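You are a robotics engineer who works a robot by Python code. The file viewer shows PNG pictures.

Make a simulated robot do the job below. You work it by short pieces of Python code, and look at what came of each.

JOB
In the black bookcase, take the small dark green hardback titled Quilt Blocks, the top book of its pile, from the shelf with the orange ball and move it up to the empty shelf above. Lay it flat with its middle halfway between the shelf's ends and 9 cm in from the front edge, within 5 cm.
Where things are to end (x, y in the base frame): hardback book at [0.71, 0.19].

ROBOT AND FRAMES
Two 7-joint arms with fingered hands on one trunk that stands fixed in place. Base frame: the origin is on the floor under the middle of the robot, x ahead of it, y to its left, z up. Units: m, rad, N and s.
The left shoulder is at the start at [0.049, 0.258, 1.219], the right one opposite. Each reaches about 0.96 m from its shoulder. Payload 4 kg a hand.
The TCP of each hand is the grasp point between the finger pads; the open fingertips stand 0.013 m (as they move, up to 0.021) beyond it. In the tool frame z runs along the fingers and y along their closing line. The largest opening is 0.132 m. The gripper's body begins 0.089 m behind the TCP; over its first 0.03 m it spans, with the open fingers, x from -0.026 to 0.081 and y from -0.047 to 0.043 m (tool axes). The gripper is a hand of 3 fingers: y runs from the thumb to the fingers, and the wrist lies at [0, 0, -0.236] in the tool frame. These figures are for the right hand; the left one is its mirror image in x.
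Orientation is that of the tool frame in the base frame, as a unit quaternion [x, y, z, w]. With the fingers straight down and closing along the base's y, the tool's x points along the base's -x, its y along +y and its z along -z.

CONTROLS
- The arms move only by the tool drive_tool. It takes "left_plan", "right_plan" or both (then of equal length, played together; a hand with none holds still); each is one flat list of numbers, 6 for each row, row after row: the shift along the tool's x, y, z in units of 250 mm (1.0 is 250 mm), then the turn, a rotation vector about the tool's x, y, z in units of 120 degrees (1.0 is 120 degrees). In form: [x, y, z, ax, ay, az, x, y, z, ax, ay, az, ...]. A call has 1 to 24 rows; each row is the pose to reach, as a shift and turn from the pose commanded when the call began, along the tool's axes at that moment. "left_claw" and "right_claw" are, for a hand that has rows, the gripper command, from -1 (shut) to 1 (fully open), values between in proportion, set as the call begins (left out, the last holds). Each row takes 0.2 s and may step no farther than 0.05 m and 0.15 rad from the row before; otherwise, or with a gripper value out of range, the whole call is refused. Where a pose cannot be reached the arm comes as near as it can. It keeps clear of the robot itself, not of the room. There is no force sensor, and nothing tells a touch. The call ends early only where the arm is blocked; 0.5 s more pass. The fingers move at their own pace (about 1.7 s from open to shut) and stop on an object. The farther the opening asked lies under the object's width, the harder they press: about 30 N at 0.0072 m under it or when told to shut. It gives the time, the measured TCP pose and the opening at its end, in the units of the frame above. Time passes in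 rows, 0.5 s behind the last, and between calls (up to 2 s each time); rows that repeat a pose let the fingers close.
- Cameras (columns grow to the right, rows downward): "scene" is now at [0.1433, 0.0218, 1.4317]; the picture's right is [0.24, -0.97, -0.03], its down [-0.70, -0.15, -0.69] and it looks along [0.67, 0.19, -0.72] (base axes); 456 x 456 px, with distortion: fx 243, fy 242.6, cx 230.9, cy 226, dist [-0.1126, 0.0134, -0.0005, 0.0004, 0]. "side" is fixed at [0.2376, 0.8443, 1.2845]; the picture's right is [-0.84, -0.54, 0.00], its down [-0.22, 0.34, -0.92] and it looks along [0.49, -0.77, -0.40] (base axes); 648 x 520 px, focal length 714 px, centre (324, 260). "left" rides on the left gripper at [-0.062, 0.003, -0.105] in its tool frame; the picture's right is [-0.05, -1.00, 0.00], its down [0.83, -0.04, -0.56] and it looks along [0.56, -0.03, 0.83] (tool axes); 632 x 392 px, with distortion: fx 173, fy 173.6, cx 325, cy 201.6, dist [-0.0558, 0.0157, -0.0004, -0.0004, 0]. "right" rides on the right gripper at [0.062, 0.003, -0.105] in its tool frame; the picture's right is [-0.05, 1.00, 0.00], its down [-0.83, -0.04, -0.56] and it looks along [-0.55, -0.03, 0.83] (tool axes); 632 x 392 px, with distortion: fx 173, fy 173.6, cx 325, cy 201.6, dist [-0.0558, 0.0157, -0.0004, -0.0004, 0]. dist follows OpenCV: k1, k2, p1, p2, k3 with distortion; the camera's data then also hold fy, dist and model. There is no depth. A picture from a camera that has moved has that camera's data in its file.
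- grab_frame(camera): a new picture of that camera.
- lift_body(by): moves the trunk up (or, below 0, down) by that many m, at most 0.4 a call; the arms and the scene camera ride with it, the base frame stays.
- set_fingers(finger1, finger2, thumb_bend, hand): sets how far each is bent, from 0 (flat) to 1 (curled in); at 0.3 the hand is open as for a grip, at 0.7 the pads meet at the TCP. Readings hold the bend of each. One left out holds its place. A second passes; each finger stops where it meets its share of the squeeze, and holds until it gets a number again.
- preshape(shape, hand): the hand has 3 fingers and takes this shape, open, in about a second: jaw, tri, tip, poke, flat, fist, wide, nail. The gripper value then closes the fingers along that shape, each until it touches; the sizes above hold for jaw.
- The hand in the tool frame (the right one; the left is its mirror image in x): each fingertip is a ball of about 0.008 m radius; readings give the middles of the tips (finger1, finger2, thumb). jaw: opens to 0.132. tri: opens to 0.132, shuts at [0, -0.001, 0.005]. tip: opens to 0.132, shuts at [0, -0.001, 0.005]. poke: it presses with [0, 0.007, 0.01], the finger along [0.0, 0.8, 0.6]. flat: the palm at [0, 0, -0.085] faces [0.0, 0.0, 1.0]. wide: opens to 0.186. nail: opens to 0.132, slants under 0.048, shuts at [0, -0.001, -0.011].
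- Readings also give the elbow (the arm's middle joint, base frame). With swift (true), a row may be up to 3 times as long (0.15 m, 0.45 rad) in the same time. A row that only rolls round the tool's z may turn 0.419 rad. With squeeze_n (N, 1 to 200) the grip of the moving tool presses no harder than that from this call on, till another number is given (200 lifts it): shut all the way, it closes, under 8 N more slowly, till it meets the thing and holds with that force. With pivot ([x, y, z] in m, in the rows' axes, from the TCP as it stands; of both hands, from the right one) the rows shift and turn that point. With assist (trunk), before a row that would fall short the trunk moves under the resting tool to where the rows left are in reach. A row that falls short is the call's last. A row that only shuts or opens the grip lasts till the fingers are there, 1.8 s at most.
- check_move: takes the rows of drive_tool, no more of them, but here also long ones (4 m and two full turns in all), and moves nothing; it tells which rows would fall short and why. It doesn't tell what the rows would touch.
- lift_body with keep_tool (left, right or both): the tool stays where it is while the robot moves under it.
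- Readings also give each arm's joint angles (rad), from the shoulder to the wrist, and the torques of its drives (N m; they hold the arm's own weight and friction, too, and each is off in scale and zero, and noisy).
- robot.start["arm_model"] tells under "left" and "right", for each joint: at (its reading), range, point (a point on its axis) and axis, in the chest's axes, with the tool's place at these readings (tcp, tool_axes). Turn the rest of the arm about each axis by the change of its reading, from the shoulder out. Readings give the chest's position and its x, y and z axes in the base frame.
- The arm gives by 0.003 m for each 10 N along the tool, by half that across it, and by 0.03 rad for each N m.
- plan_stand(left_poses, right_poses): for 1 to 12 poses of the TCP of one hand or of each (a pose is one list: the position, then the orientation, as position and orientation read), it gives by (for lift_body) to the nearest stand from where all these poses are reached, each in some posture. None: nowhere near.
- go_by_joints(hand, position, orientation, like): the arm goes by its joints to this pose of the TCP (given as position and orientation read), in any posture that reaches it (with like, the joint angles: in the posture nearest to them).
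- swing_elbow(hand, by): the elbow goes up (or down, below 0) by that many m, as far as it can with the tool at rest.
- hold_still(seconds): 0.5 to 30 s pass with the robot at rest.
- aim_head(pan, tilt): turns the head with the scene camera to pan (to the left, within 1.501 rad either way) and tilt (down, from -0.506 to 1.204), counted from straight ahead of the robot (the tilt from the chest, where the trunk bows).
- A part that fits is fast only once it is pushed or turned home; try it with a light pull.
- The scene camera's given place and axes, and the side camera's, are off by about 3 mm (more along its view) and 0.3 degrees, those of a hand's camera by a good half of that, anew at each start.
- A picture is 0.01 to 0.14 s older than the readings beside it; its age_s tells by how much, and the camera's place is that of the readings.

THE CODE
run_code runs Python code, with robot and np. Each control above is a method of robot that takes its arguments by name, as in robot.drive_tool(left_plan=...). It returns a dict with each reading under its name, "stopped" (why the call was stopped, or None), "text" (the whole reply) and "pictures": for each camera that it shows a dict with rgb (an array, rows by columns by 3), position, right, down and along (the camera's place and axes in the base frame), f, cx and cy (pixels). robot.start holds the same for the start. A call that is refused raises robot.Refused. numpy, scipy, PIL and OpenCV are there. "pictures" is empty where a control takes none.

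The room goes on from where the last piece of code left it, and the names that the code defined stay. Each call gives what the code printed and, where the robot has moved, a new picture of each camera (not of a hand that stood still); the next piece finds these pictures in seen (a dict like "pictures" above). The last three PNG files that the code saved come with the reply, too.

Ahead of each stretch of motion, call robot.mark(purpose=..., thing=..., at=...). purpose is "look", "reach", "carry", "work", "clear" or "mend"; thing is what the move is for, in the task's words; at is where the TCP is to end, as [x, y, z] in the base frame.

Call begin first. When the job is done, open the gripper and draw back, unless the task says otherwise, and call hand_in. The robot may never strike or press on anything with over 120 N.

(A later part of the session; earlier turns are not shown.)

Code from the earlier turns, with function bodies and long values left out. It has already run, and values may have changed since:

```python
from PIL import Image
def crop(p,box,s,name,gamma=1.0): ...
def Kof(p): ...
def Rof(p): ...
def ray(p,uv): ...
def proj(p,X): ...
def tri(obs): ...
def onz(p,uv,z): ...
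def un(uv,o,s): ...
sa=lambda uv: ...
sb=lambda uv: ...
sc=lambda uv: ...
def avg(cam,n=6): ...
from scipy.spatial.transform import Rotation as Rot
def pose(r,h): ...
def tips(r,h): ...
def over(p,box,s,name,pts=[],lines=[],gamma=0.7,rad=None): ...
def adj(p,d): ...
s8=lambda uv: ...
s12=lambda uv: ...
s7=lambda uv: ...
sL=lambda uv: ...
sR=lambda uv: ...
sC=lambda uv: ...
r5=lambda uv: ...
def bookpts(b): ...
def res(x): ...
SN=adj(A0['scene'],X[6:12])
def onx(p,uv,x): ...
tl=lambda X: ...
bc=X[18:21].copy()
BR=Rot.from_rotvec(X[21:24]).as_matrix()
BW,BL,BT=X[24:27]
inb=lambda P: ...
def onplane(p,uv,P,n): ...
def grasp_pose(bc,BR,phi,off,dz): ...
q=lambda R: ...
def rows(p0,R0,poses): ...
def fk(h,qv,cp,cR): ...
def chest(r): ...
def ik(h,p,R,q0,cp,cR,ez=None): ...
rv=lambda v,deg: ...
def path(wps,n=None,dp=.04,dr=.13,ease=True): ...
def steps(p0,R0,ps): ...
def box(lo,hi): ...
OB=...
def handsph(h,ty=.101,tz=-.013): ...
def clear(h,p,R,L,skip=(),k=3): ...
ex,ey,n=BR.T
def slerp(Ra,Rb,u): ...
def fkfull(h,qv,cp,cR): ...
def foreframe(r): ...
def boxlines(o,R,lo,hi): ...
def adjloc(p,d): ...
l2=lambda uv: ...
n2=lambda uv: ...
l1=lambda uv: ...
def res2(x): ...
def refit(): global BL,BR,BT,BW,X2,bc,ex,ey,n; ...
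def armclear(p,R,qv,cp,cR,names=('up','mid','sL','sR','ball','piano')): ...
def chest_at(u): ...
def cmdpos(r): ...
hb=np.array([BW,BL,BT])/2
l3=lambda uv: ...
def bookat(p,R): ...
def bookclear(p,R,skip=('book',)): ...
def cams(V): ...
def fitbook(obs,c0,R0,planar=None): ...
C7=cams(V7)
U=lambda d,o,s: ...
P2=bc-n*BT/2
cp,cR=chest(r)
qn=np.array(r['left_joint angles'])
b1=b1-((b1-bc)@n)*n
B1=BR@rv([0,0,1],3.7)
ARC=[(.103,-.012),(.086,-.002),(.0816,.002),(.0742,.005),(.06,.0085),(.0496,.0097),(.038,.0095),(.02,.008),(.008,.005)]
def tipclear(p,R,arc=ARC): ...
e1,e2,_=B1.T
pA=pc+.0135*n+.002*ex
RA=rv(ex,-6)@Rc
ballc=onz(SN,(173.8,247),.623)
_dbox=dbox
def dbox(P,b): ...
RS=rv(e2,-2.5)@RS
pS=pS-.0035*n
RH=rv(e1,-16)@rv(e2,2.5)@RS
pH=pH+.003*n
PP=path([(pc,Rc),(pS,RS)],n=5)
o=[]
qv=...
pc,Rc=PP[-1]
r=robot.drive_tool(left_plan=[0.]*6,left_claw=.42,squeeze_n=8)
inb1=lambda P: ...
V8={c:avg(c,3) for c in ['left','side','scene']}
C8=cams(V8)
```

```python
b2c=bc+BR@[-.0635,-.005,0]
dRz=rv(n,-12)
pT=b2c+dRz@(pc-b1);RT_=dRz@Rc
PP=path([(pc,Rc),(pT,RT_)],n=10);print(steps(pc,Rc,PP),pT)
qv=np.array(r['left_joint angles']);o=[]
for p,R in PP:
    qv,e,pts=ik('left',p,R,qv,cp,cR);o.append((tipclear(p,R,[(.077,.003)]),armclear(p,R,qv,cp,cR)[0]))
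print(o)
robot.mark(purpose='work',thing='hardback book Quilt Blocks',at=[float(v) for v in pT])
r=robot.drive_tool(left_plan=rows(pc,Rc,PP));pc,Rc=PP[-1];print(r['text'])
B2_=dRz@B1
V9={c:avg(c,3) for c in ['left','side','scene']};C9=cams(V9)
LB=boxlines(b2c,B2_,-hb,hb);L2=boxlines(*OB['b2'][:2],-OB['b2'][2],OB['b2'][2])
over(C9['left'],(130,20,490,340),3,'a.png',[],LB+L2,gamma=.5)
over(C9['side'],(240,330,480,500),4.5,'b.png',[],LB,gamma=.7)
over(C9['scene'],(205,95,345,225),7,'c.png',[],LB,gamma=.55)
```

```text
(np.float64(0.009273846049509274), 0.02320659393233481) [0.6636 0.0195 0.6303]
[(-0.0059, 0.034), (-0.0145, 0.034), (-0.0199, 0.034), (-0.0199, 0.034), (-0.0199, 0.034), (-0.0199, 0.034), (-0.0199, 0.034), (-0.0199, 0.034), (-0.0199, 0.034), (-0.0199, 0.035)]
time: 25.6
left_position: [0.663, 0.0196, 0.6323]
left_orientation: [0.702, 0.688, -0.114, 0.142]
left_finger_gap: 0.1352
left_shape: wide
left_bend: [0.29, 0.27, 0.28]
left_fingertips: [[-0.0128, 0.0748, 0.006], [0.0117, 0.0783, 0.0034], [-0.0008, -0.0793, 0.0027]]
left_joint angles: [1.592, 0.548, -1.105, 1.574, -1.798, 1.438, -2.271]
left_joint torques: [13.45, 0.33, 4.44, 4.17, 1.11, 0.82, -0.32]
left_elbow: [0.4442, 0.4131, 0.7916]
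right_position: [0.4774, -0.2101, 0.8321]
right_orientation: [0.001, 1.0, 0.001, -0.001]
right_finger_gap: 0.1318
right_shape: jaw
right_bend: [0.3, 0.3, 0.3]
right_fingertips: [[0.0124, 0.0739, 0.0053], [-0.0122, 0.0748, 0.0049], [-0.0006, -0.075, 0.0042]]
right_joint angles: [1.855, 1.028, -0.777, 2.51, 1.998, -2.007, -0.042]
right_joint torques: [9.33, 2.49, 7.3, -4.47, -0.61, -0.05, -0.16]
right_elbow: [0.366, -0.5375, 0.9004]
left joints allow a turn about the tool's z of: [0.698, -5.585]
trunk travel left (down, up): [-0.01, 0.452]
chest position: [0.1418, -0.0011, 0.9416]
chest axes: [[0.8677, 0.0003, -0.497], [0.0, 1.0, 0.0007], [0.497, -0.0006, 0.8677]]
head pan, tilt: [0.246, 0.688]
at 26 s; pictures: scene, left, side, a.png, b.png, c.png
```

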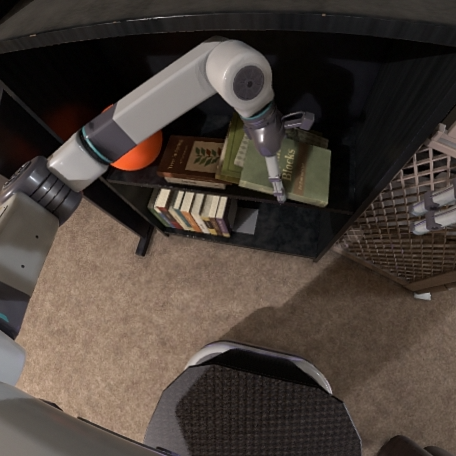

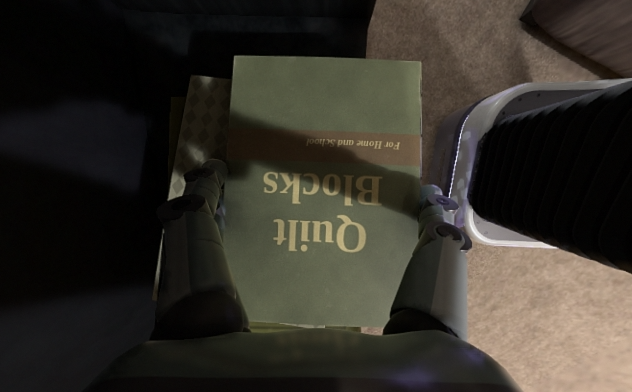

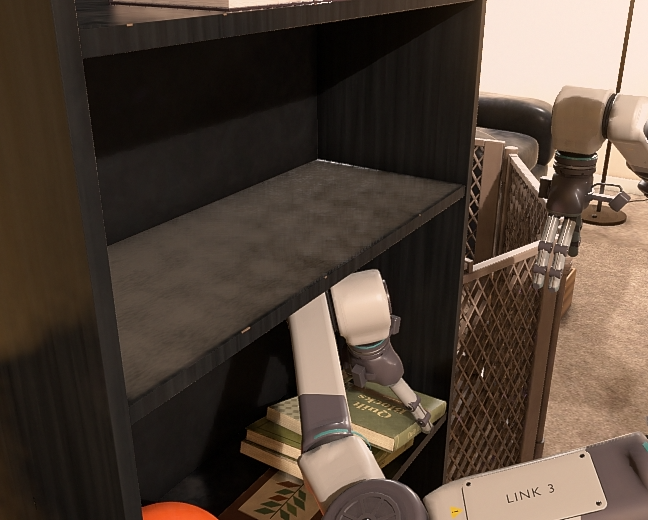

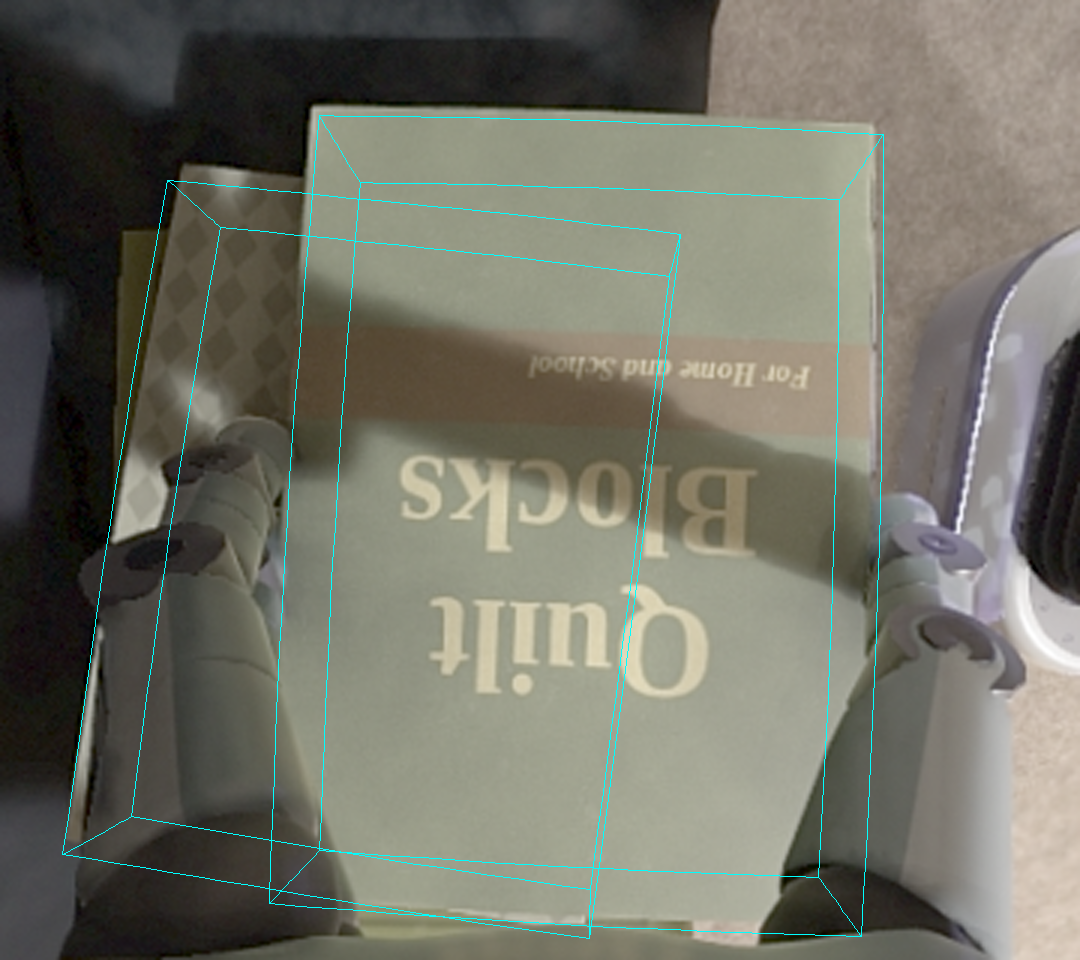

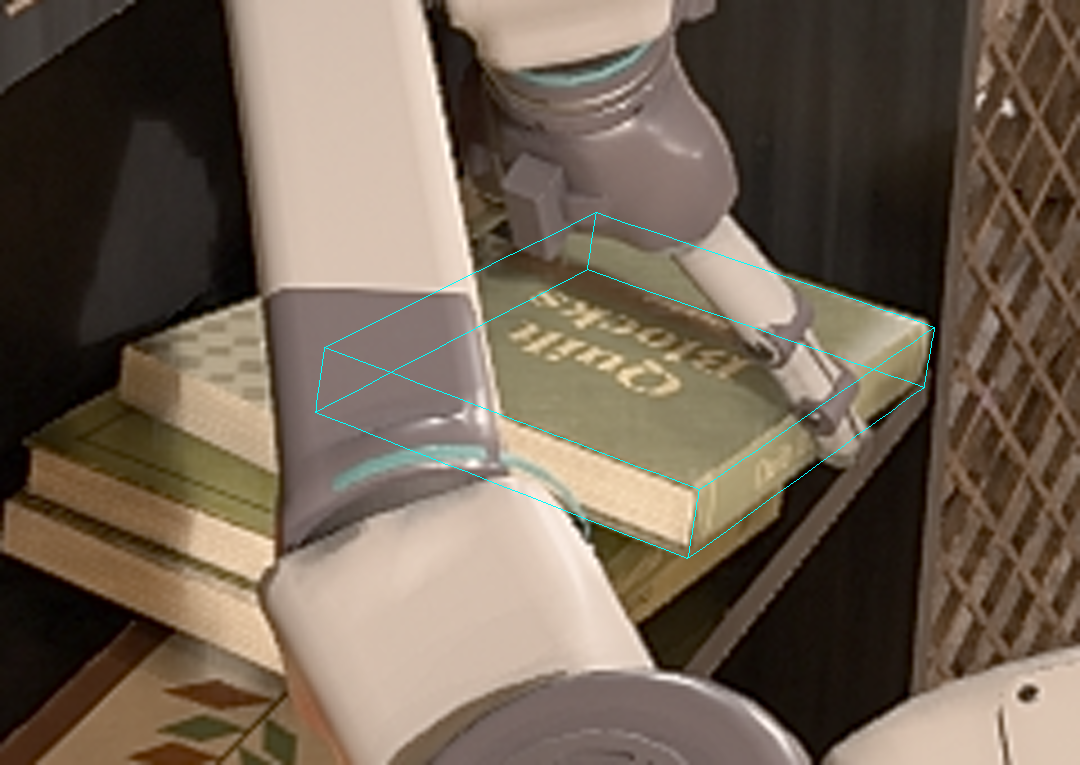

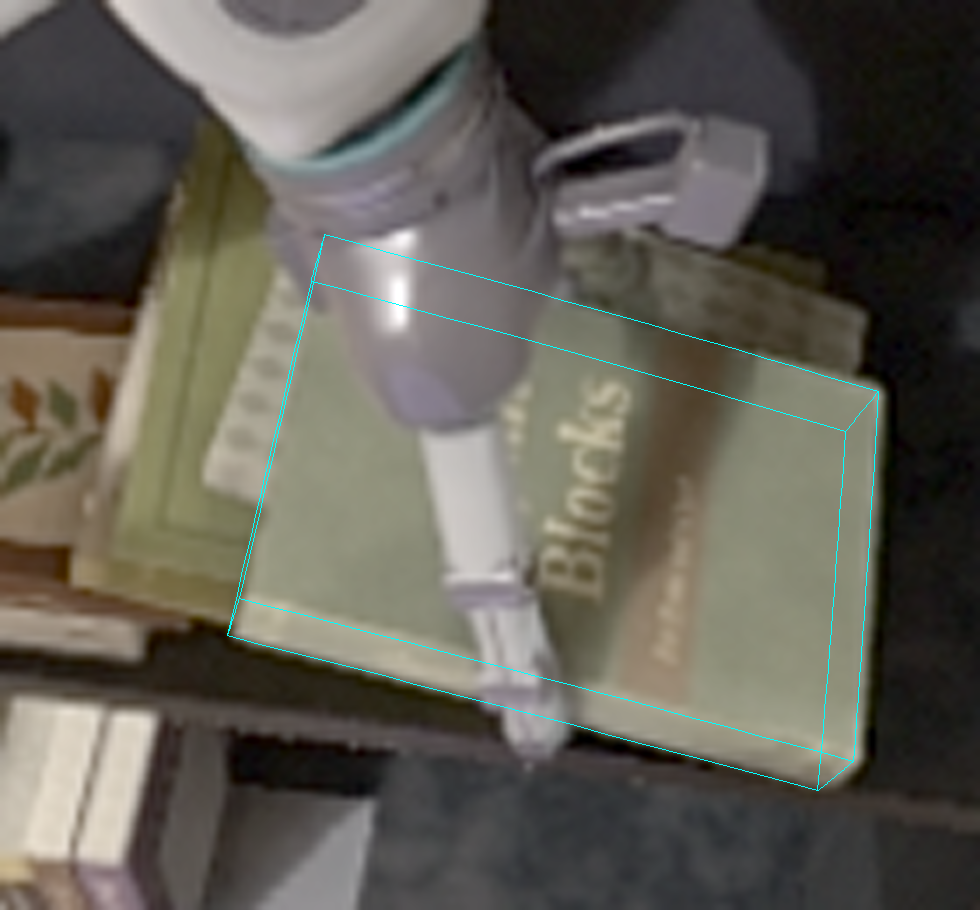

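```python
b3_,B3_=fitbook([(C9['left'],U(dict(A=(312,105),B=(873,124)),(130,20),3),1),(C9['side'],U(dict(B=(930,322),C=(697,484),c=(688,553)),(240,330),4.5),.7),(C9['scene'],U(dict(A=(885,390),B=(866,757),b=(830,786),C=(240,592)),(205,95),7),.7)],b2c,B2_,planar=(bc,n))
print('book',b3_,inb(b3_),np.degrees(Rot.from_matrix(BR.T@B3_).as_rotvec()))
print('C2',inb(onplane(C9['scene'],un((203,484),(205,95),7),P2,n)),'was',inb(onplane(C7['scene'],un((205,548),(205,85),7),P2,n)))
print('D2',inb(onplane(C9['side'],un((125,349),(240,330),4.5),P2,n)),'was',inb(onplane(C9['side'],s8((92,377)),P2,n)),inb(onplane(C9['left'],un((77,845),(130,20),3),P2,n)))
print('A2',inb(onplane(C9['left'],un((183,165),(130,20),3),P2,n)),inb(onplane(C9['scene'],un((867,313),(205,95),7),P2,n)))
c=inb(b3_)[:2];e=np.array([-.054+.0995,.109+.0845]);e/=np.linalg.norm(e);print('margin',(c-[-.0995,-.0845])@[e[1],-e[0]])
f1,f2,_=B3_.T
print('spine mid',b3_-f1*BW/2)
for nm,Rp in dict(thumbtop=np.stack([-f2,-n,f1],1),fingtop=np.stack([f2,n,f1],1)).items():
  for back in [.045,.11]:
    pp=b3_-back*f1
    for ez in [.8,.72]:
        qv,e_,pts=ik('left',pp,Rp,np.array([1.6,.4,-2,1.9,-.6,-1.6,-1.2 if nm=='thumbtop' else 1.9]),cp,cR,ez);print(nm,back,np.round(qv,2),round(e_,3),pts[3],pts[5])
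```

```text
rms 0.48067835381784013
book [0.6652 0.0171 0.6241] [-0.0622 -0.0073  0.0004] [ 0.0079 -0.0436 -8.0526]
C2 [-0.0662  0.1103 -0.0115] was [-0.0639  0.1103 -0.0115]
D2 [ 0.0924  0.0769 -0.0115] was [ 0.0948  0.0767 -0.0115] [ 0.0904  0.0732 -0.0115]
A2 [ 0.0445 -0.1221 -0.0115] [ 0.0445 -0.1227 -0.0115]
margin 0.018612438921324238
spine mid [0.5961 0.0171 0.6241]
thumbtop 0.045 [ 1.76  0.3  -2.32  1.92 -0.47 -1.9  -1.18] 0.0 [0.4772 0.3372 0.8   ] [0.3839 0.0172 0.6241]
thumbtop 0.045 [ 1.42  0.45 -1.97  1.87 -0.79 -1.71 -1.45] 0.0 [0.4137 0.379  0.72  ] [0.3839 0.0172 0.6241]
thumbtop 0.11 [ 1.77  0.21 -2.44  2.03 -0.42 -2.1  -1.13] 0.0 [0.4834 0.3074 0.8   ] [0.3189 0.0172 0.6241]
thumbtop 0.11 [ 1.45  0.4  -2.12  1.97 -0.79 -1.9  -1.44] 0.0 [0.4198 0.3659 0.72  ] [0.3189 0.0172 0.6241]
fingtop 0.045 [ 1.76  0.3  -2.32  1.92 -0.47 -1.9   1.96] 0.0 [0.4772 0.3371 0.8   ] [0.3839 0.0171 0.6241]
fingtop 0.045 [ 1.42  0.45 -1.97  1.87 -0.79 -1.71  1.69] 0.0 [0.4137 0.3788 0.72  ] [0.3839 0.0171 0.6241]
fingtop 0.11 [ 1.77  0.21 -2.44  2.03 -0.42 -2.1   2.02] 0.0 [0.4834 0.3073 0.8   ] [0.3189 0.0171 0.6241]
fingtop 0.11 [ 1.45  0.4  -2.12  1.97 -0.79 -1.9   1.7 ] 0.0 [0.4199 0.3657 0.72  ] [0.3189 0.0171 0.6241]
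at 26 s; pictures: none, as the robot has not moved
```

```python
pT=pc-.004*f1
robot.mark(purpose='work',thing='hardback book Quilt Blocks',at=[float(v) for v in pT])
r=robot.drive_tool(left_plan=rows(pc,Rc,[(pT,Rc)]));pc=pT
b3_=b3_-.004*f1;OB['book']=(b3_,B3_,hb)
RE=rv(f2,-10)@Rc;pE=pc+.036*n-.035*f1
PP=[(pc,Rc)]*3+path([(pc,Rc),(pc+.016*n-.002*f1,slerp(Rc,RE,.5)),(pE,RE)],n=7)
qv=np.array(r['left_joint angles']);o=[]
for p,R in PP[2:]:
    qv,e,pts=ik('left',p,R,qv,cp,cR);print(p,tipclear(p,R,ARC[:1]),tipclear(p,R,ARC[1:2]),armclear(p,R,qv,cp,cR))
print(tipclear(pE,RE))
```

```text
[0.6596 0.0195 0.6303] 0.0165 0.0065 (0.035, 'mid')
[0.6595 0.0184 0.6344] 0.0232 0.0064 (0.031, 'mid')
[0.6588 0.0168 0.6404] 0.0265 0.0076 (0.026, 'mid')
[0.6575 0.0154 0.6461] 0.0295 0.011 (0.023, 'mid')
[0.6533 0.0139 0.6516] 0.0339 0.0153 (0.02, 'mid')
[0.6449 0.0126 0.6569] 0.037 0.0233 (0.017, 'mid')
[0.6333 0.0112 0.6619] 0.042 0.0304 (0.012, 'mid')
[0.6247 0.0104 0.6651] 0.0464 0.0347 (0.009, 'mid')
0.0057
at 26 s; pictures: scene, left, side
```

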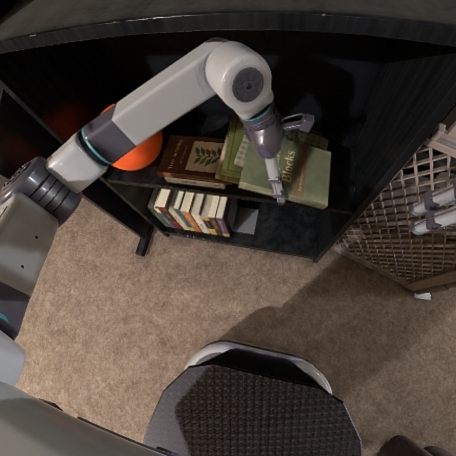

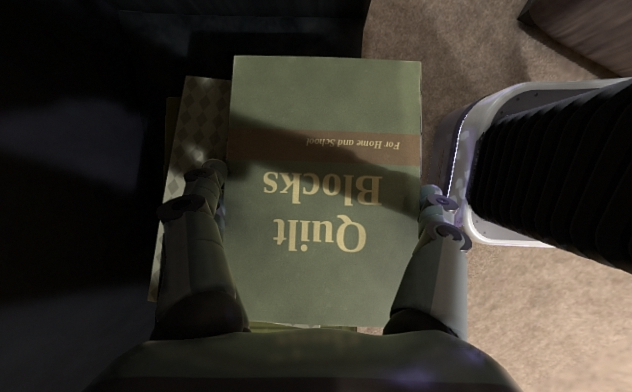

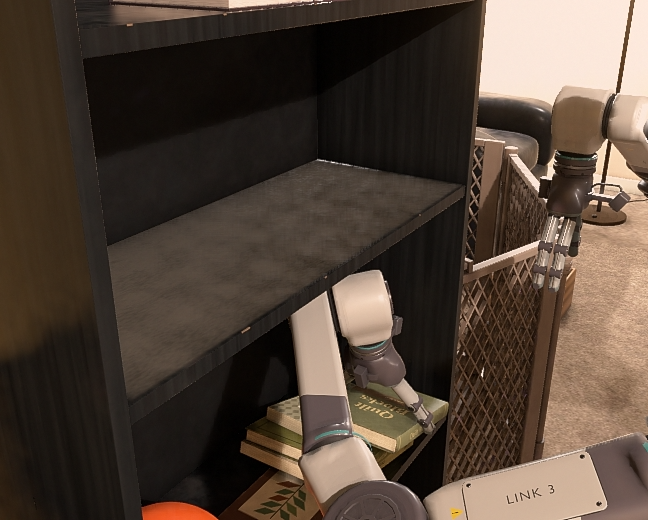

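```python
RE=rv(f2,-10)@rv(f1,-7)@Rc;pE=pc+.021*n-.025*f1;pO=np.array([.485,.04,.665])
PP=[(pc,Rc)]*3+path([(pc,Rc),(pc+.012*n-.002*f1,slerp(Rc,RE,.6)),(pE,RE),(pE-.09*f1+[0,.008,.002],RE),(pO,RE)],n=12,dp=.03,dr=.08)
qv=np.array(r['left_joint angles']);o=[]
for p,R in PP[2:]:
    qv,e,pts=ik('left',p,R,qv,cp,cR);o.append((tipclear(p,R,ARC[:1]),armclear(p,R,qv,cp,cR)[0]))
print(o,steps(pc,Rc,PP),clear('left',pO+[0,0,.27],RE,handsph('left')))
ck=robot.check_move(left_plan=rows(pc,Rc,PP))['text'];print(ck)
if 'every row' in ck and min(min(a) for a in o)>.014:
    robot.mark(purpose='clear',thing='hardback book Quilt Blocks',at=[float(v) for v in pO])
    r=robot.drive_tool(left_plan=rows(pc,Rc,PP),left_claw=1);pc,Rc=PP[-1];print(r['text'])
```

```text
[(0.0165, 0.035), (0.0215, 0.034), (0.0251, 0.033), (0.0285, 0.033), (0.0295, 0.037), (0.0299, 0.039), (0.0299, 0.042), (0.0296, 0.049), (0.0293, 0.051), (0.0297, 0.059), (0.032, 0.067), (0.0349, 0.078), (0.0373, 0.085)] (np.float64(0.022754772734377714), 0.0669722177661595) [(0.033, 'mid', 'fing'), (0.145, 'up', 'wrist'), (0.16, 'upbook', 'wrist')]
every row is in reach
left fingertips at the last pose, as now bent (base frame): [[0.557, 0.023, 0.682], [0.563, 0.045, 0.673], [0.408, 0.043, 0.647]]
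time: 30.8
left_position: [0.4844, 0.0387, 0.6641]
left_orientation: [0.718, 0.647, -0.1, 0.236]
left_finger_gap: 0.1851
left_shape: wide
left_bend: [0.02, 0.01, 0.0]
left_fingertips: [[-0.0119, 0.102, -0.0132], [0.0122, 0.1035, -0.0132], [0.0, -0.1009, -0.0153]]
left_joint angles: [1.428, 0.901, -1.047, 2.306, -1.897, 1.295, -1.988]
left_joint torques: [10.53, 2.15, 4.92, 2.87, 1.07, -0.12, -0.3]
left_elbow: [0.3652, 0.5068, 0.794]
right_position: [0.4775, -0.2097, 0.8321]
right_orientation: [0.001, 1.0, 0.001, -0.001]
right_finger_gap: 0.1318
right_shape: jaw
right_bend: [0.3, 0.3, 0.3]
right_fingertips: [[0.0124, 0.0739, 0.0053], [-0.0122, 0.0748, 0.0049], [-0.0006, -0.075, 0.0042]]
right_joint angles: [1.855, 1.028, -0.778, 2.508, 1.997, -2.007, -0.044]
right_joint torques: [9.41, 2.26, 6.83, -4.57, -0.63, -0.1, -0.09]
right_elbow: [0.3631, -0.5384, 0.903]
left joints allow a turn about the tool's z of: [1.047, -5.411]
trunk travel left (down, up): [-0.01, 0.452]
chest position: [0.1402, 0.0005, 0.9417]
chest axes: [[0.868, 0.0001, -0.4966], [0.0, 1.0, 0.0002], [0.4966, -0.0002, 0.868]]
head pan, tilt: [0.246, 0.688]
at 31 s; pictures: scene, left, side
```

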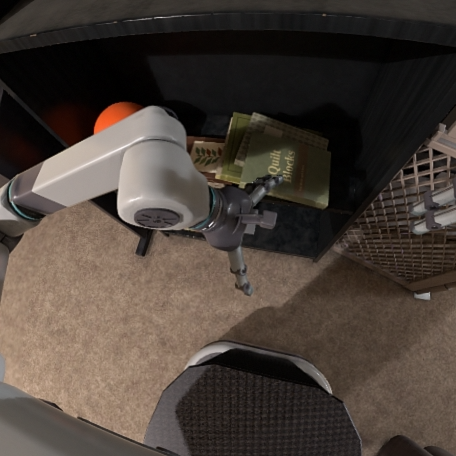

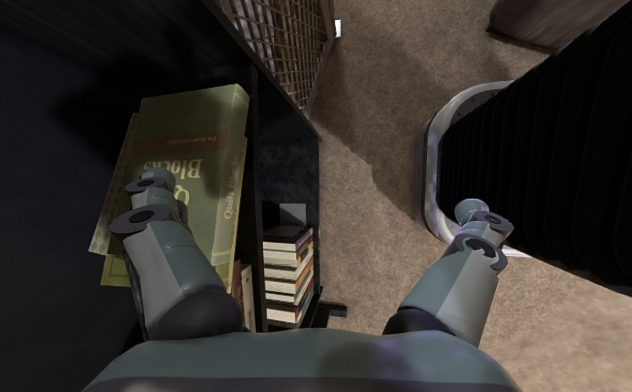

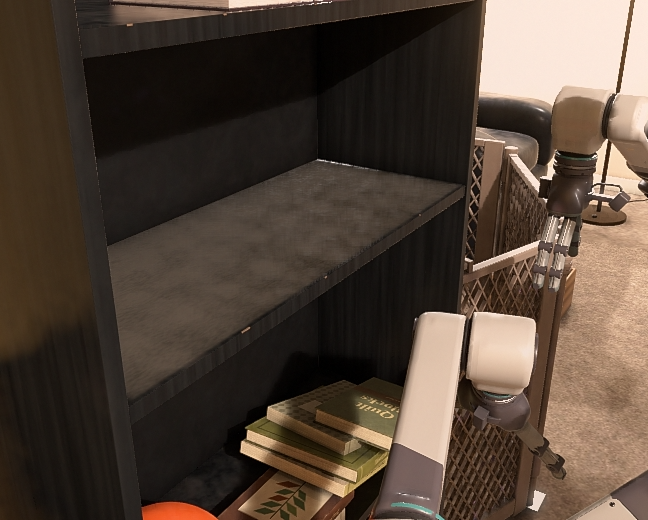

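```python
V10={c:avg(c,3) for c in ['left','side','scene']};C10=cams(V10)
Rp=np.stack([-f2,-n,f1],1)
ppin=b3_-.05*f1;ppre2=b3_-.135*f1
def fullclear(qv,cp,cR,ty=.101,tz=-.013):
    p,R,pts=fk('left',qv,cp,cR)
    return p,clear('left',p,R,handsph('left',ty,tz),k=1)[0],armclear(p,R,qv,cp,cR)
for u in [.45,.6]:
    cpu,cRu=chest_at(u)
    qs,e,pts=ik('left',pO+[0,0,.24*u],RE,np.array(r['left_joint angles']),cpu,cRu)
    print('u',u,qs)
    for ez in [.9,.85,.8]:
        qa,e,pts=ik('left',ppre2,Rp,np.array([1.2,.4,-1.8,1.6,-.8,-1.6,-1.3]),cpu,cRu,ez)
        qb,e,pts2=ik('left',ppin,Rp,qa,cpu,cRu)
        print(ez,np.round(qa,2),pts[3],np.round(qb,2))
    qa,e,pts=ik('left',ppre2,Rp,np.array([1.2,.4,-1.8,1.6,-.8,-1.6,-1.3]),cpu,cRu,.84)
    for s in np.linspace(0,1,9): print('  ',fullclear(qs+(qa-qs)*s,cpu,cRu))
over(C10['left'],(70,60,300,310),4,'a.png',[],boxlines(b3_,B3_,-hb,hb),gamma=.5)
```

```text
u 0.45 [ 1.3011  0.8718 -1.1352  2.1126 -1.8632  1.2074 -2.1232]
0.9 [ 1.51 -0.   -2.67  1.65 -0.19 -2.01 -0.77] [0.4187 0.2418 0.8999] [ 1.58  0.01 -2.66  1.51 -0.16 -1.8  -0.75]
0.85 [ 1.32  0.2  -2.41  1.59 -0.55 -1.9  -1.02] [0.3835 0.3035 0.8499] [ 1.39  0.2  -2.37  1.45 -0.49 -1.71 -0.98]
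0.8 [ 1.06  0.35 -2.06  1.54 -0.89 -1.71 -1.23] [0.3223 0.3469 0.8   ] [ 1.14  0.32 -2.01  1.41 -0.81 -1.55 -1.17]
   (array([0.485, 0.04 , 0.773]), (0.113, 'mid', 'fing'), (0.075, 'mid'))
   (array([ 0.4581, -0.0538,  0.7779]), (0.116, 'sR', 'fing'), (0.077, 'mid'))
   (array([ 0.4489, -0.1209,  0.792 ]), (0.084, 'sR', 'fing'), (0.112, 'mid'))
   (array([ 0.4621, -0.1601,  0.7956]), (0.062, 'gate', 'fing'), (0.152, 'piano'))
   (array([ 0.4902, -0.1721,  0.7764]), (0.054, 'gate', 'fing'), (0.162, 'piano'))
   (array([ 0.5198, -0.1567,  0.7348]), (0.057, 'book', 'fing'), (0.176, 'piano'))
   (array([ 0.539 , -0.1152,  0.6837]), (0.042, 'book', 'fing'), (0.185, 'mid'))
   (array([ 0.5416, -0.0533,  0.6415]), (0.073, 'book', 'fing'), (0.185, 'mid'))
   (array([0.5262, 0.0171, 0.6241]), (0.102, 'low', 'fing'), (0.187, 'mid'))
u 0.6 [ 1.2594  0.8564 -1.1604  2.0508 -1.8503  1.1835 -2.1639]
0.9 [ 1.3   0.06 -2.58  1.44 -0.34 -1.88 -0.83] [0.3739 0.2608 0.8999] [ 1.35  0.05 -2.56  1.28 -0.3  -1.68 -0.79]
0.85 [ 1.06  0.25 -2.21  1.38 -0.74 -1.72 -1.06] [0.3222 0.3156 0.85  ] [ 1.13  0.21 -2.18  1.22 -0.68 -1.54 -1.  ]
0.8 [ 0.72  0.35 -1.71  1.33 -1.17 -1.46 -1.23] [0.2354 0.343  0.8001] [ 0.82  0.29 -1.66  1.17 -1.11 -1.32 -1.17]
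   (array([0.485, 0.04 , 0.809]), (0.083, 'mid', 'fing'), (0.085, 'mid'))
   (array([ 0.4741, -0.0417,  0.8008]), (0.108, 'mid', 'fing'), (0.072, 'mid'))
   (array([ 0.477 , -0.1012,  0.799 ]), (0.089, 'sR', 'fing'), (0.094, 'mid'))
   (array([ 0.495 , -0.1359,  0.79  ]), (0.07, 'sR', 'fing'), (0.15, 'mid'))
   (array([ 0.521 , -0.1451,  0.766 ]), (0.068, 'sR', 'fing'), (0.188, 'piano'))
   (array([ 0.5447, -0.1298,  0.7276]), (0.031, 'book', 'fing'), (0.2, 'piano'))
   (array([ 0.5564, -0.0931,  0.6831]), (0.021, 'book', 'fing'), (0.217, 'piano'))
   (array([ 0.5507, -0.0411,  0.645 ]), (0.063, 'book', 'fing'), (0.236, 'piano'))
   (array([0.5262, 0.0171, 0.6241]), (0.102, 'low', 'fing'), (0.249, 'mid'))
at 31 s; pictures: a.png
```

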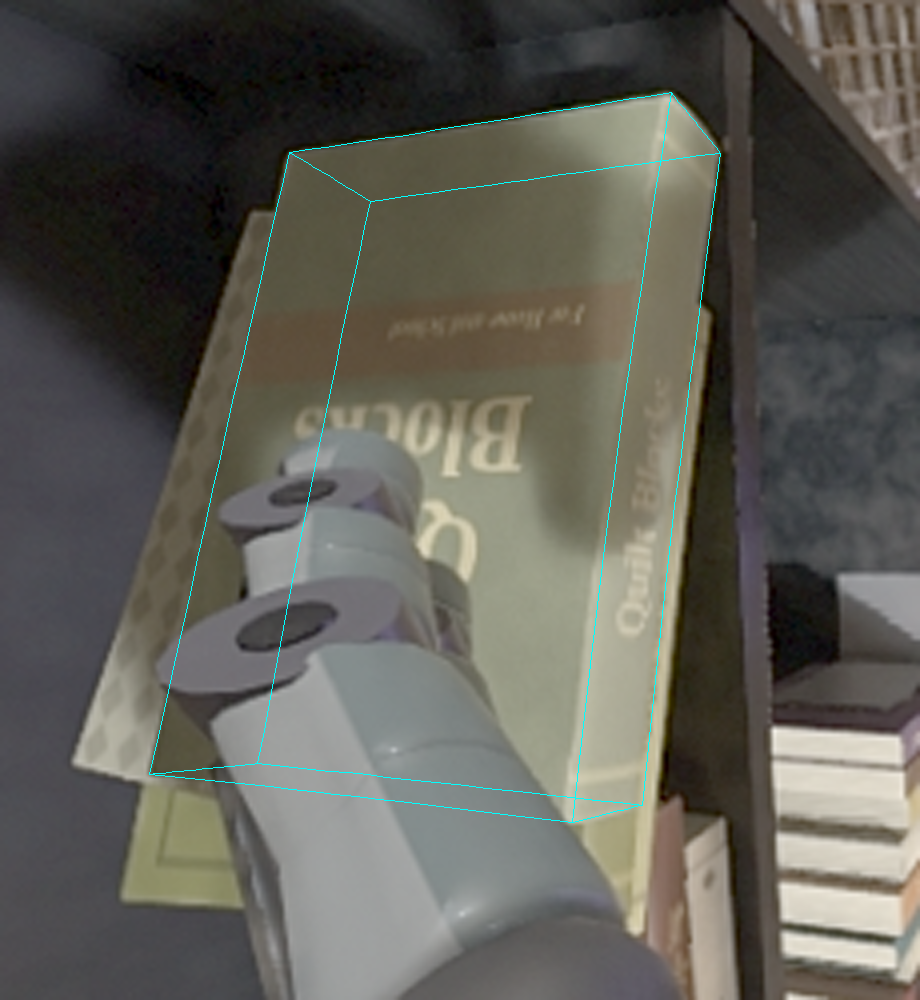

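```python
pO2=np.array([.46,.075,.672]);UPBY=.135
Rp0=rv([0,0,1],-12)@rv(f2,4)@Rp;ppre2=np.array([.485,.04,.635])
cpu,cRu=chest_at(UPBY/.24)
qs,e,pts=ik('left',pO2+[0,0,UPBY],RE,np.array(r['left_joint angles']),cpu,cRu)
qa,e,pts=ik('left',ppre2,Rp0,np.array([1.2,.4,-1.8,1.6,-.8,-1.6,-1.3]),cpu,cRu,.82);print(qs,qa,pts[3],pts[5])
for s in np.linspace(0,1,9): print('  ',fullclear(qs+(qa-qs)*s,cpu,cRu,.04,.01))
PP=path([(pc,Rc),(pO2,RE)],n=3);ck=robot.check_move(left_plan=rows(pc,Rc,PP))['text'];print(ck)
if 'every row' in ck:
    robot.mark(purpose='reach',thing='hardback book Quilt Blocks',at=[float(v) for v in ppre2])
    r=robot.drive_tool(left_plan=rows(pc,Rc,PP),left_claw=-.36,squeeze_n=200)
    r=robot.lift_body(by=UPBY);print(r['text'])
```

```text
[ 1.2444  1.0048 -1.1321  2.1738 -1.8038  1.1598 -2.179 ] [ 0.7754  0.5815 -1.8039  1.6301 -1.2142 -1.3513 -1.2614] [0.2363 0.4183 0.8201] [0.2536 0.085  0.6509]
   (array([0.46 , 0.075, 0.807]), (0.129, 'mid', 'fing'), (0.108, 'mid'))
   (array([0.4584, 0.0104, 0.7972]), (0.138, 'mid', 'palm'), (0.096, 'mid'))
   (array([ 0.4644, -0.0378,  0.7931]), (0.135, 'mid', 'cam'), (0.11, 'mid'))
   (array([ 0.4785, -0.067 ,  0.7867]), (0.123, 'gate', 'fing'), (0.154, 'mid'))
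   (array([ 0.4968, -0.0768,  0.7717]), (0.106, 'gate', 'fing'), (0.186, 'piano'))
   (array([ 0.5128, -0.068 ,  0.7457]), (0.095, 'book', 'fing'), (0.193, 'piano'))
   (array([ 0.5194, -0.043 ,  0.7103]), (0.062, 'book', 'fing'), (0.205, 'piano'))
   (array([ 0.5111, -0.0055,  0.671 ]), (0.055, 'book', 'fing'), (0.221, 'piano'))
   (array([0.485, 0.04 , 0.635]), (0.09, 'book', 'fing'), (0.24, 'piano'))
every row is in reach
left fingertips at the last pose, as now bent (base frame): [[0.556, 0.065, 0.71], [0.56, 0.086, 0.699], [0.359, 0.088, 0.664]]
time: 34.1
left_position: [0.4616, 0.0759, 0.8045]
left_orientation: [0.719, 0.646, -0.102, 0.235]
left_finger_gap: 0.0586
left_shape: wide
left_bend: [0.52, 0.52, 0.52]
left_fingertips: [[-0.0121, 0.0378, 0.0048], [0.0121, 0.0379, 0.0043], [0.0002, -0.0388, 0.0046]]
left_joint angles: [1.068, 0.963, -0.984, 2.161, -1.85, 1.22, -2.218]
left_joint torques: [10.68, 3.13, 5.61, 4.85, 1.2, -0.22, -0.22]
left_elbow: [0.2625, 0.5255, 0.9593]
right_position: [0.4805, -0.2099, 0.9655]
right_orientation: [-0.001, 1.0, 0.001, -0.001]
right_finger_gap: 0.1318
right_shape: jaw
right_bend: [0.3, 0.3, 0.3]
right_fingertips: [[0.0124, 0.0739, 0.0053], [-0.0122, 0.0748, 0.0049], [-0.0006, -0.075, 0.0042]]
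right_joint angles: [1.487, 0.934, -0.869, 2.334, 1.714, -2.011, -0.211]
right_joint torques: [12.0, 2.6, 9.06, -1.18, -0.56, -0.2, -0.11]
right_elbow: [0.3109, -0.5158, 1.041]
trunk travel left (down, up): [-0.145, 0.317]
chest position: [0.0624, 0.0003, 1.1043]
chest axes: [[0.9647, 0.0, -0.2632], [0.0, 1.0, 0.0], [0.2632, 0.0, 0.9647]]
head pan, tilt: [0.246, 0.688]
at 34 s; pictures: scene, right, left, side
```

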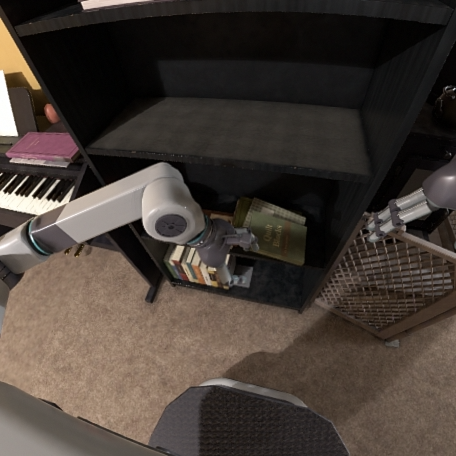

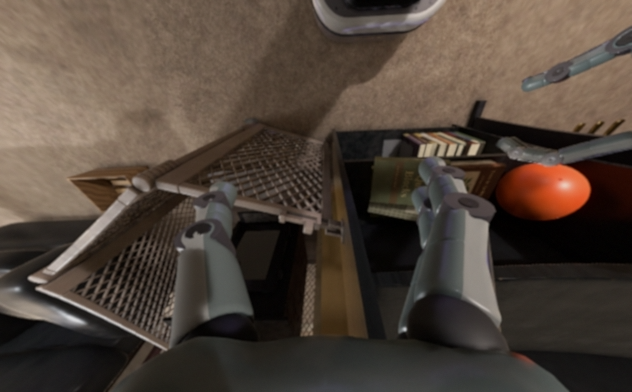

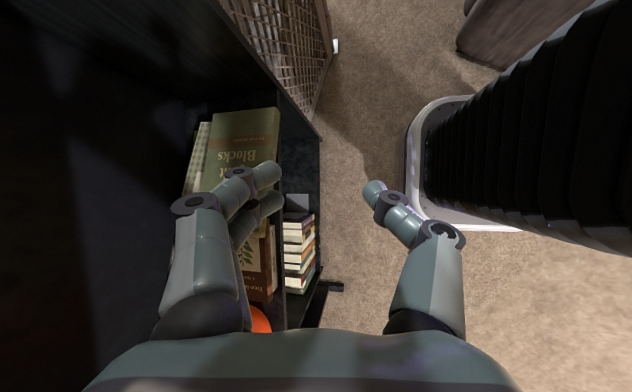

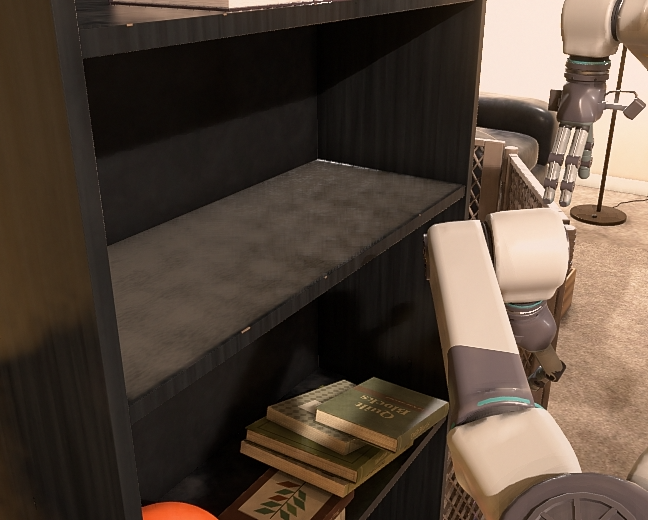

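```python
V11={c:avg(c,3) for c in ['left','side','scene','right']}
cp,cR=chest(r);qs=np.array(r['left_joint angles'])
qa,e,pts=ik('left',ppre2,Rp0,qa,cp,cR,.83);print(qa,pts[3],e)
qb,e,pts=ik('left',ppin,Rp,qa,cp,cR);print(qb,pts[3],e)
cl=[fullclear(qs+(qa-qs)*s,cp,cR,.04,.01) for s in np.linspace(0,1,13)]
print([ (np.round(c[0],2).tolist(),c[1][0]) for c in cl])
if min(c[1][0] for c in cl)>.04:
    robot.mark(purpose='reach',thing='hardback book Quilt Blocks',at=[float(v) for v in ppre2])
    r=robot.go_by_joints(hand='left',position=[float(v) for v in ppre2],orientation=[float(v) for v in q(Rp0)],like=[float(v) for v in qa]);print(r['text'])
    pc,Rc=ppre2.copy(),Rp0.copy()
```

```text
[ 0.7933  0.5631 -1.8555  1.6013 -1.1796 -1.3701 -1.2308] [0.242  0.4135 0.83  ] 7.021128820516338e-08
[ 0.8501  0.2881 -1.7305  1.1857 -1.0508 -1.3476 -1.1656] [0.2773 0.3244 0.8149] 2.738499276012823e-07
[([0.46, 0.07, 0.81], 0.131), ([0.45, 0.03, 0.8], 0.137), ([0.46, -0.01, 0.8], 0.143), ([0.46, -0.04, 0.8], 0.139), ([0.47, -0.07, 0.79], 0.125), ([0.48, -0.08, 0.79], 0.114), ([0.49, -0.08, 0.77], 0.105), ([0.5, -0.08, 0.76], 0.096), ([0.51, -0.07, 0.74], 0.088), ([0.52, -0.05, 0.71], 0.067), ([0.51, -0.02, 0.68], 0.055), ([0.5, 0.01, 0.66], 0.066), ([0.49, 0.04, 0.64], 0.09)]
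time: 38.0
left_position: [0.4852, 0.0397, 0.6362]
left_orientation: [-0.388, 0.619, -0.468, 0.498]
left_finger_gap: 0.0585
left_shape: wide
left_bend: [0.52, 0.52, 0.52]
left_fingertips: [[-0.0121, 0.0378, 0.0048], [0.0121, 0.0379, 0.0043], [0.0002, -0.0388, 0.0046]]
left_joint angles: [0.738, 0.569, -1.796, 1.592, -1.223, -1.333, -1.239]
left_joint torques: [6.66, 0.09, 2.16, 8.3, -1.08, -0.27, -0.37]
left_elbow: [0.2258, 0.4137, 0.8293]
right_position: [0.4778, -0.2105, 0.9666]
right_orientation: [0.0, 1.0, 0.0, 0.001]
right_finger_gap: 0.1318
right_shape: jaw
right_bend: [0.3, 0.3, 0.3]
right_fingertips: [[0.0124, 0.0739, 0.0053], [-0.0122, 0.0748, 0.0049], [-0.0006, -0.075, 0.0042]]
right_joint angles: [1.478, 0.935, -0.874, 2.335, 1.705, -2.005, -0.215]
right_joint torques: [11.52, 2.47, 8.85, -2.08, -0.61, -0.09, -0.12]
right_elbow: [0.3092, -0.5169, 1.0435]
trunk travel left (down, up): [-0.145, 0.317]
chest position: [0.0589, -0.001, 1.1097]
chest axes: [[0.9666, 0.0001, -0.2563], [0.0, 1.0, 0.0005], [0.2563, -0.0005, 0.9666]]
head pan, tilt: [0.246, 0.688]
at 38 s; pictures: scene, left, side
```

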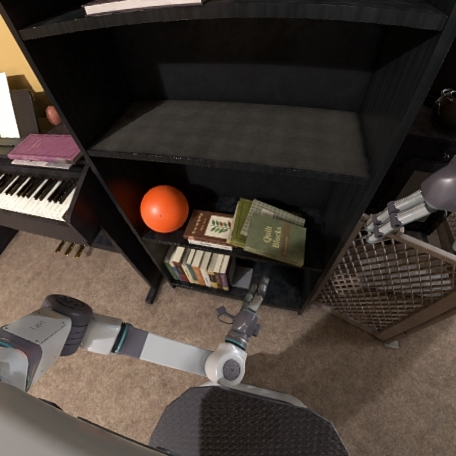

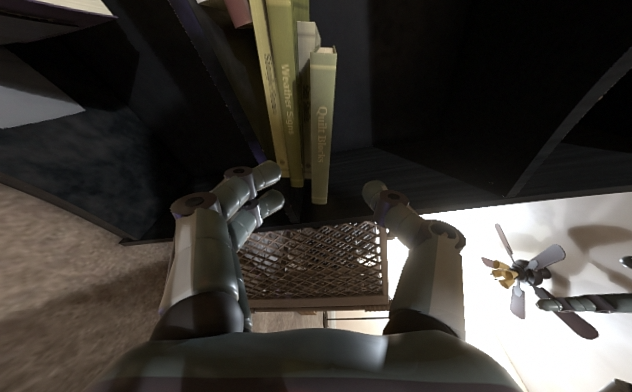

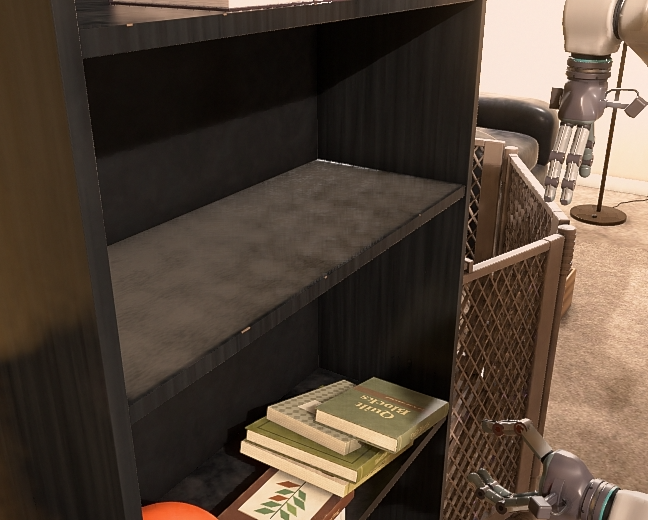

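```python
V12={c:avg(c,4) for c in ['left','side','scene']};C12=cams(V12)
LB=boxlines(b3_,B3_,-hb,hb)
L3=boxlines(*OB['b3'][:2],-OB['b3'][2],OB['b3'][2]);L2=boxlines(*OB['b2'][:2],-OB['b2'][2],OB['b2'][2])
c1=over(C12['left'],(240,0,360,220),5,None,[],[],gamma=.55);c2=over(C12['left'],(240,0,360,220),5,None,[],LB+L3+L2,gamma=.55)
Image.fromarray(np.hstack([c1,c2])).save('a.png')
over(C12['side'],(230,360,560,520),4,'b.png',tips(r,'left'),LB+L3,gamma=.7,rad=.008)
```

```text
at 38 s; pictures: a.png, b.png
```

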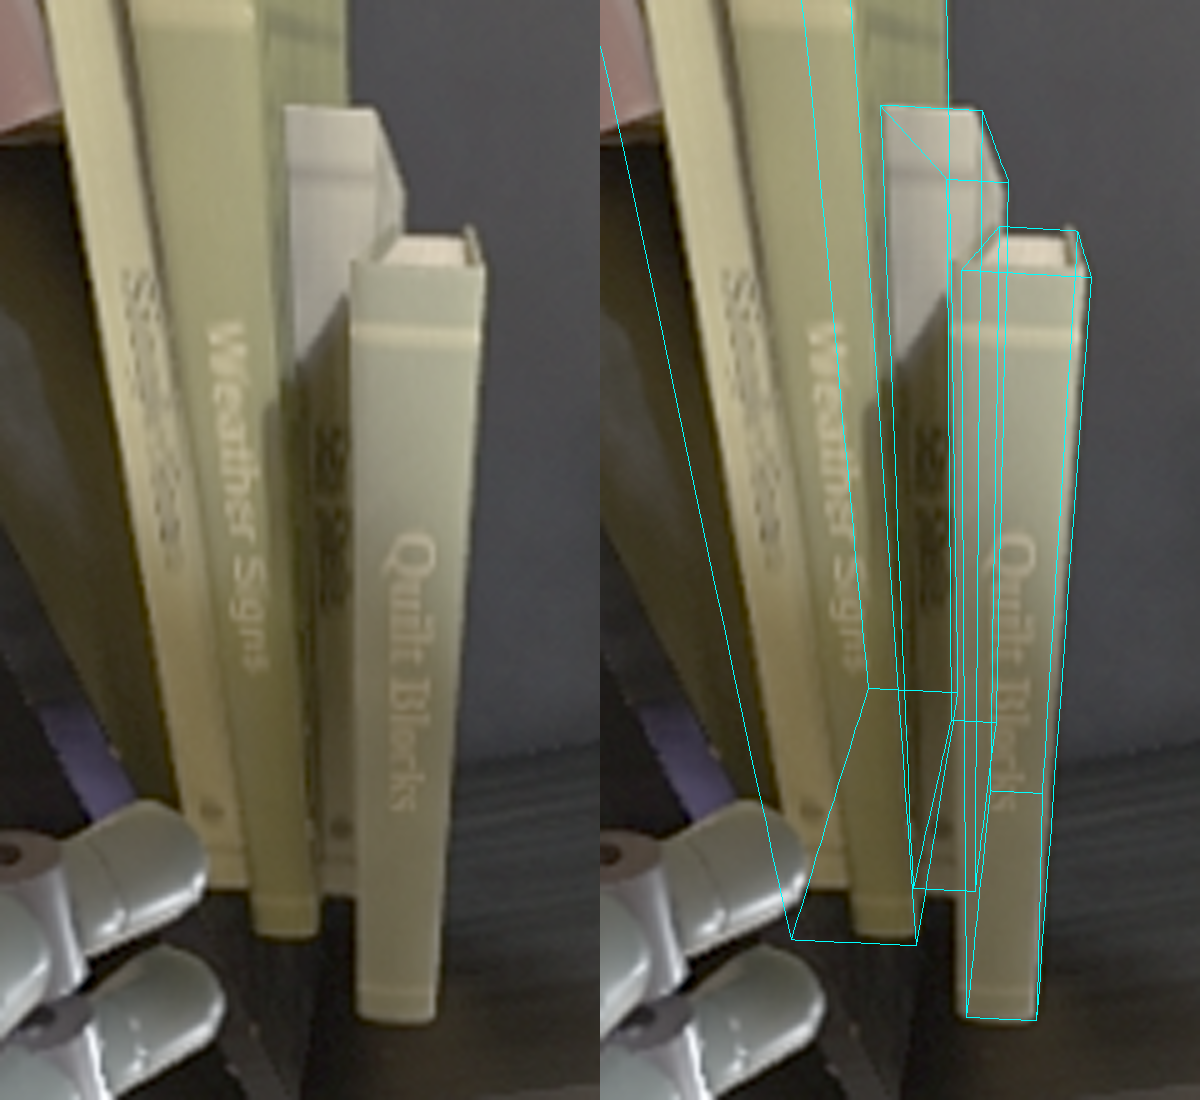

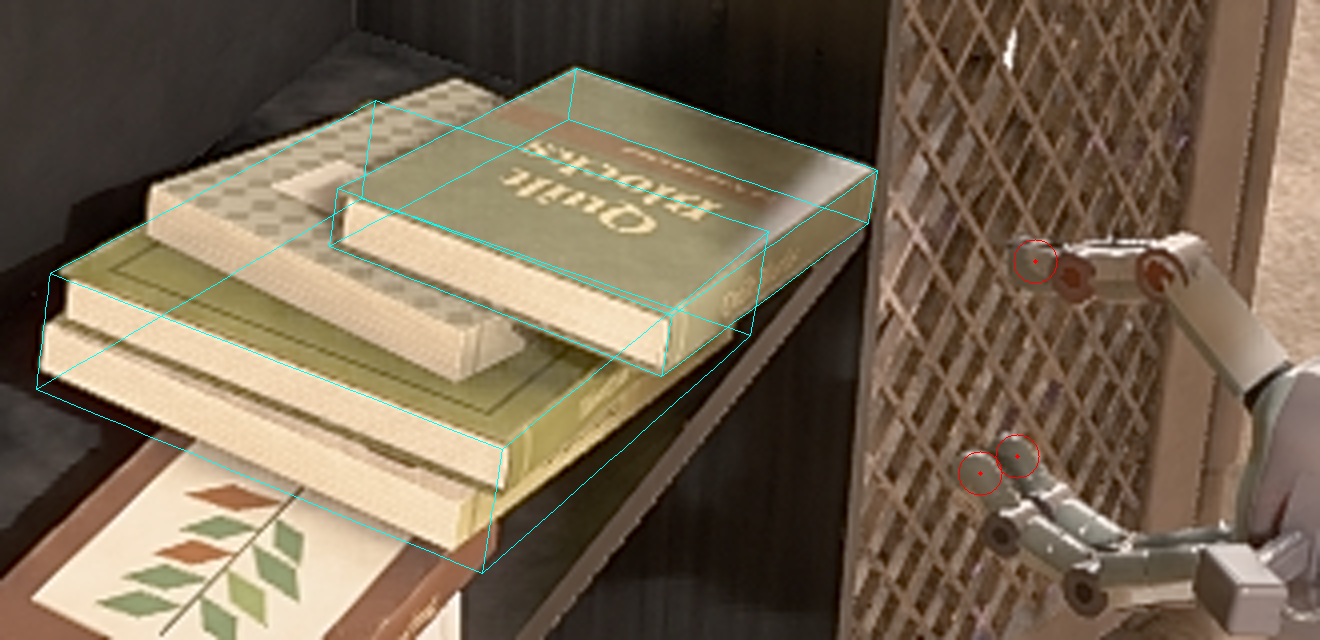

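```python
Rpin=rv(f2,-4)@Rp;ppin=b3_-.0458*f1+.0015*n
PP=path([(pc,Rc),(ppin-.06*f1,Rpin),(ppin-.03*f1,Rpin),(ppin,Rpin)],n=12,dp=.03)
print(steps(pc,Rc,PP),[tipclear(p,R,[(.03,.005)]) for p,R in PP])
ck=robot.check_move(left_plan=rows(pc,Rc,PP))['text'];print(ck)
if 'every row' in ck:
    robot.mark(purpose='reach',thing='hardback book Quilt Blocks',at=[float(v) for v in ppin])
    r=robot.drive_tool(left_plan=rows(pc,Rc,PP),left_claw=-.52);pc,Rc=PP[-1];print(r['text'])
    inb3=lambda P:B3_.T@(P-b3_)
    for t in tips(r,'left'):print(inb3(t))
    V13={c:avg(c,3) for c in ['left','side','scene']};C13=cams(V13)
    over(C13['left'],(190,0,450,300),3.5,'a.png',[],[],gamma=.5)
    over(C13['side'],(300,360,520,520),5,'b.png',[],[],gamma=.7)
```

```text
(np.float64(0.012874507856591428), 0.05030221782523618) [0.0863, 0.0764, 0.0651, 0.0538, 0.0425, 0.0314, 0.0208, 0.0117, 0.008, 0.008, 0.0078, 0.0019]
every row is in reach
left fingertips at the last pose, as now bent (base frame): [[0.623, 0.038, 0.592], [0.623, 0.014, 0.587], [0.617, 0.007, 0.663]]
time: 40.7
left_position: [0.6154, 0.0162, 0.6244]
left_orientation: [-0.414, 0.546, -0.449, 0.573]
left_finger_gap: 0.044
left_shape: wide
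left_bend: [0.57, 0.57, 0.57]
left_fingertips: [[-0.0118, 0.0286, 0.005], [0.0122, 0.0296, 0.0055], [0.0004, -0.0307, 0.0034]]
left_joint angles: [0.805, 0.265, -1.672, 1.101, -1.173, -1.325, -1.115]
left_joint torques: [10.47, -2.6, 2.99, 5.68, -0.45, -0.09, -0.33]
left_elbow: [0.264, 0.3176, 0.8125]
right_position: [0.4776, -0.2109, 0.9667]
right_orientation: [0.0, 1.0, 0.0, 0.001]
right_finger_gap: 0.1318
right_shape: jaw
right_bend: [0.3, 0.3, 0.3]
right_fingertips: [[0.0124, 0.0739, 0.0053], [-0.0122, 0.0748, 0.0049], [-0.0006, -0.075, 0.0042]]
right_joint angles: [1.478, 0.935, -0.874, 2.337, 1.705, -2.005, -0.213]
right_joint torques: [11.66, 3.13, 8.61, -1.7, -0.67, -0.03, -0.12]
right_elbow: [0.3092, -0.5169, 1.0435]
left joints allow a turn about the tool's z of: [1.92, -4.014]
trunk travel left (down, up): [-0.145, 0.317]
chest position: [0.0591, -0.0014, 1.1097]
chest axes: [[0.9666, 0.0002, -0.2564], [0.0, 1.0, 0.0009], [0.2564, -0.0009, 0.9666]]
head pan, tilt: [0.246, 0.688]
[-0.039   0.011  -0.0277]
[-0.0385 -0.013  -0.0287]
[-0.0443 -0.0013  0.0314]
at 41 s; pictures: scene, left, side, a.png, b.png
```

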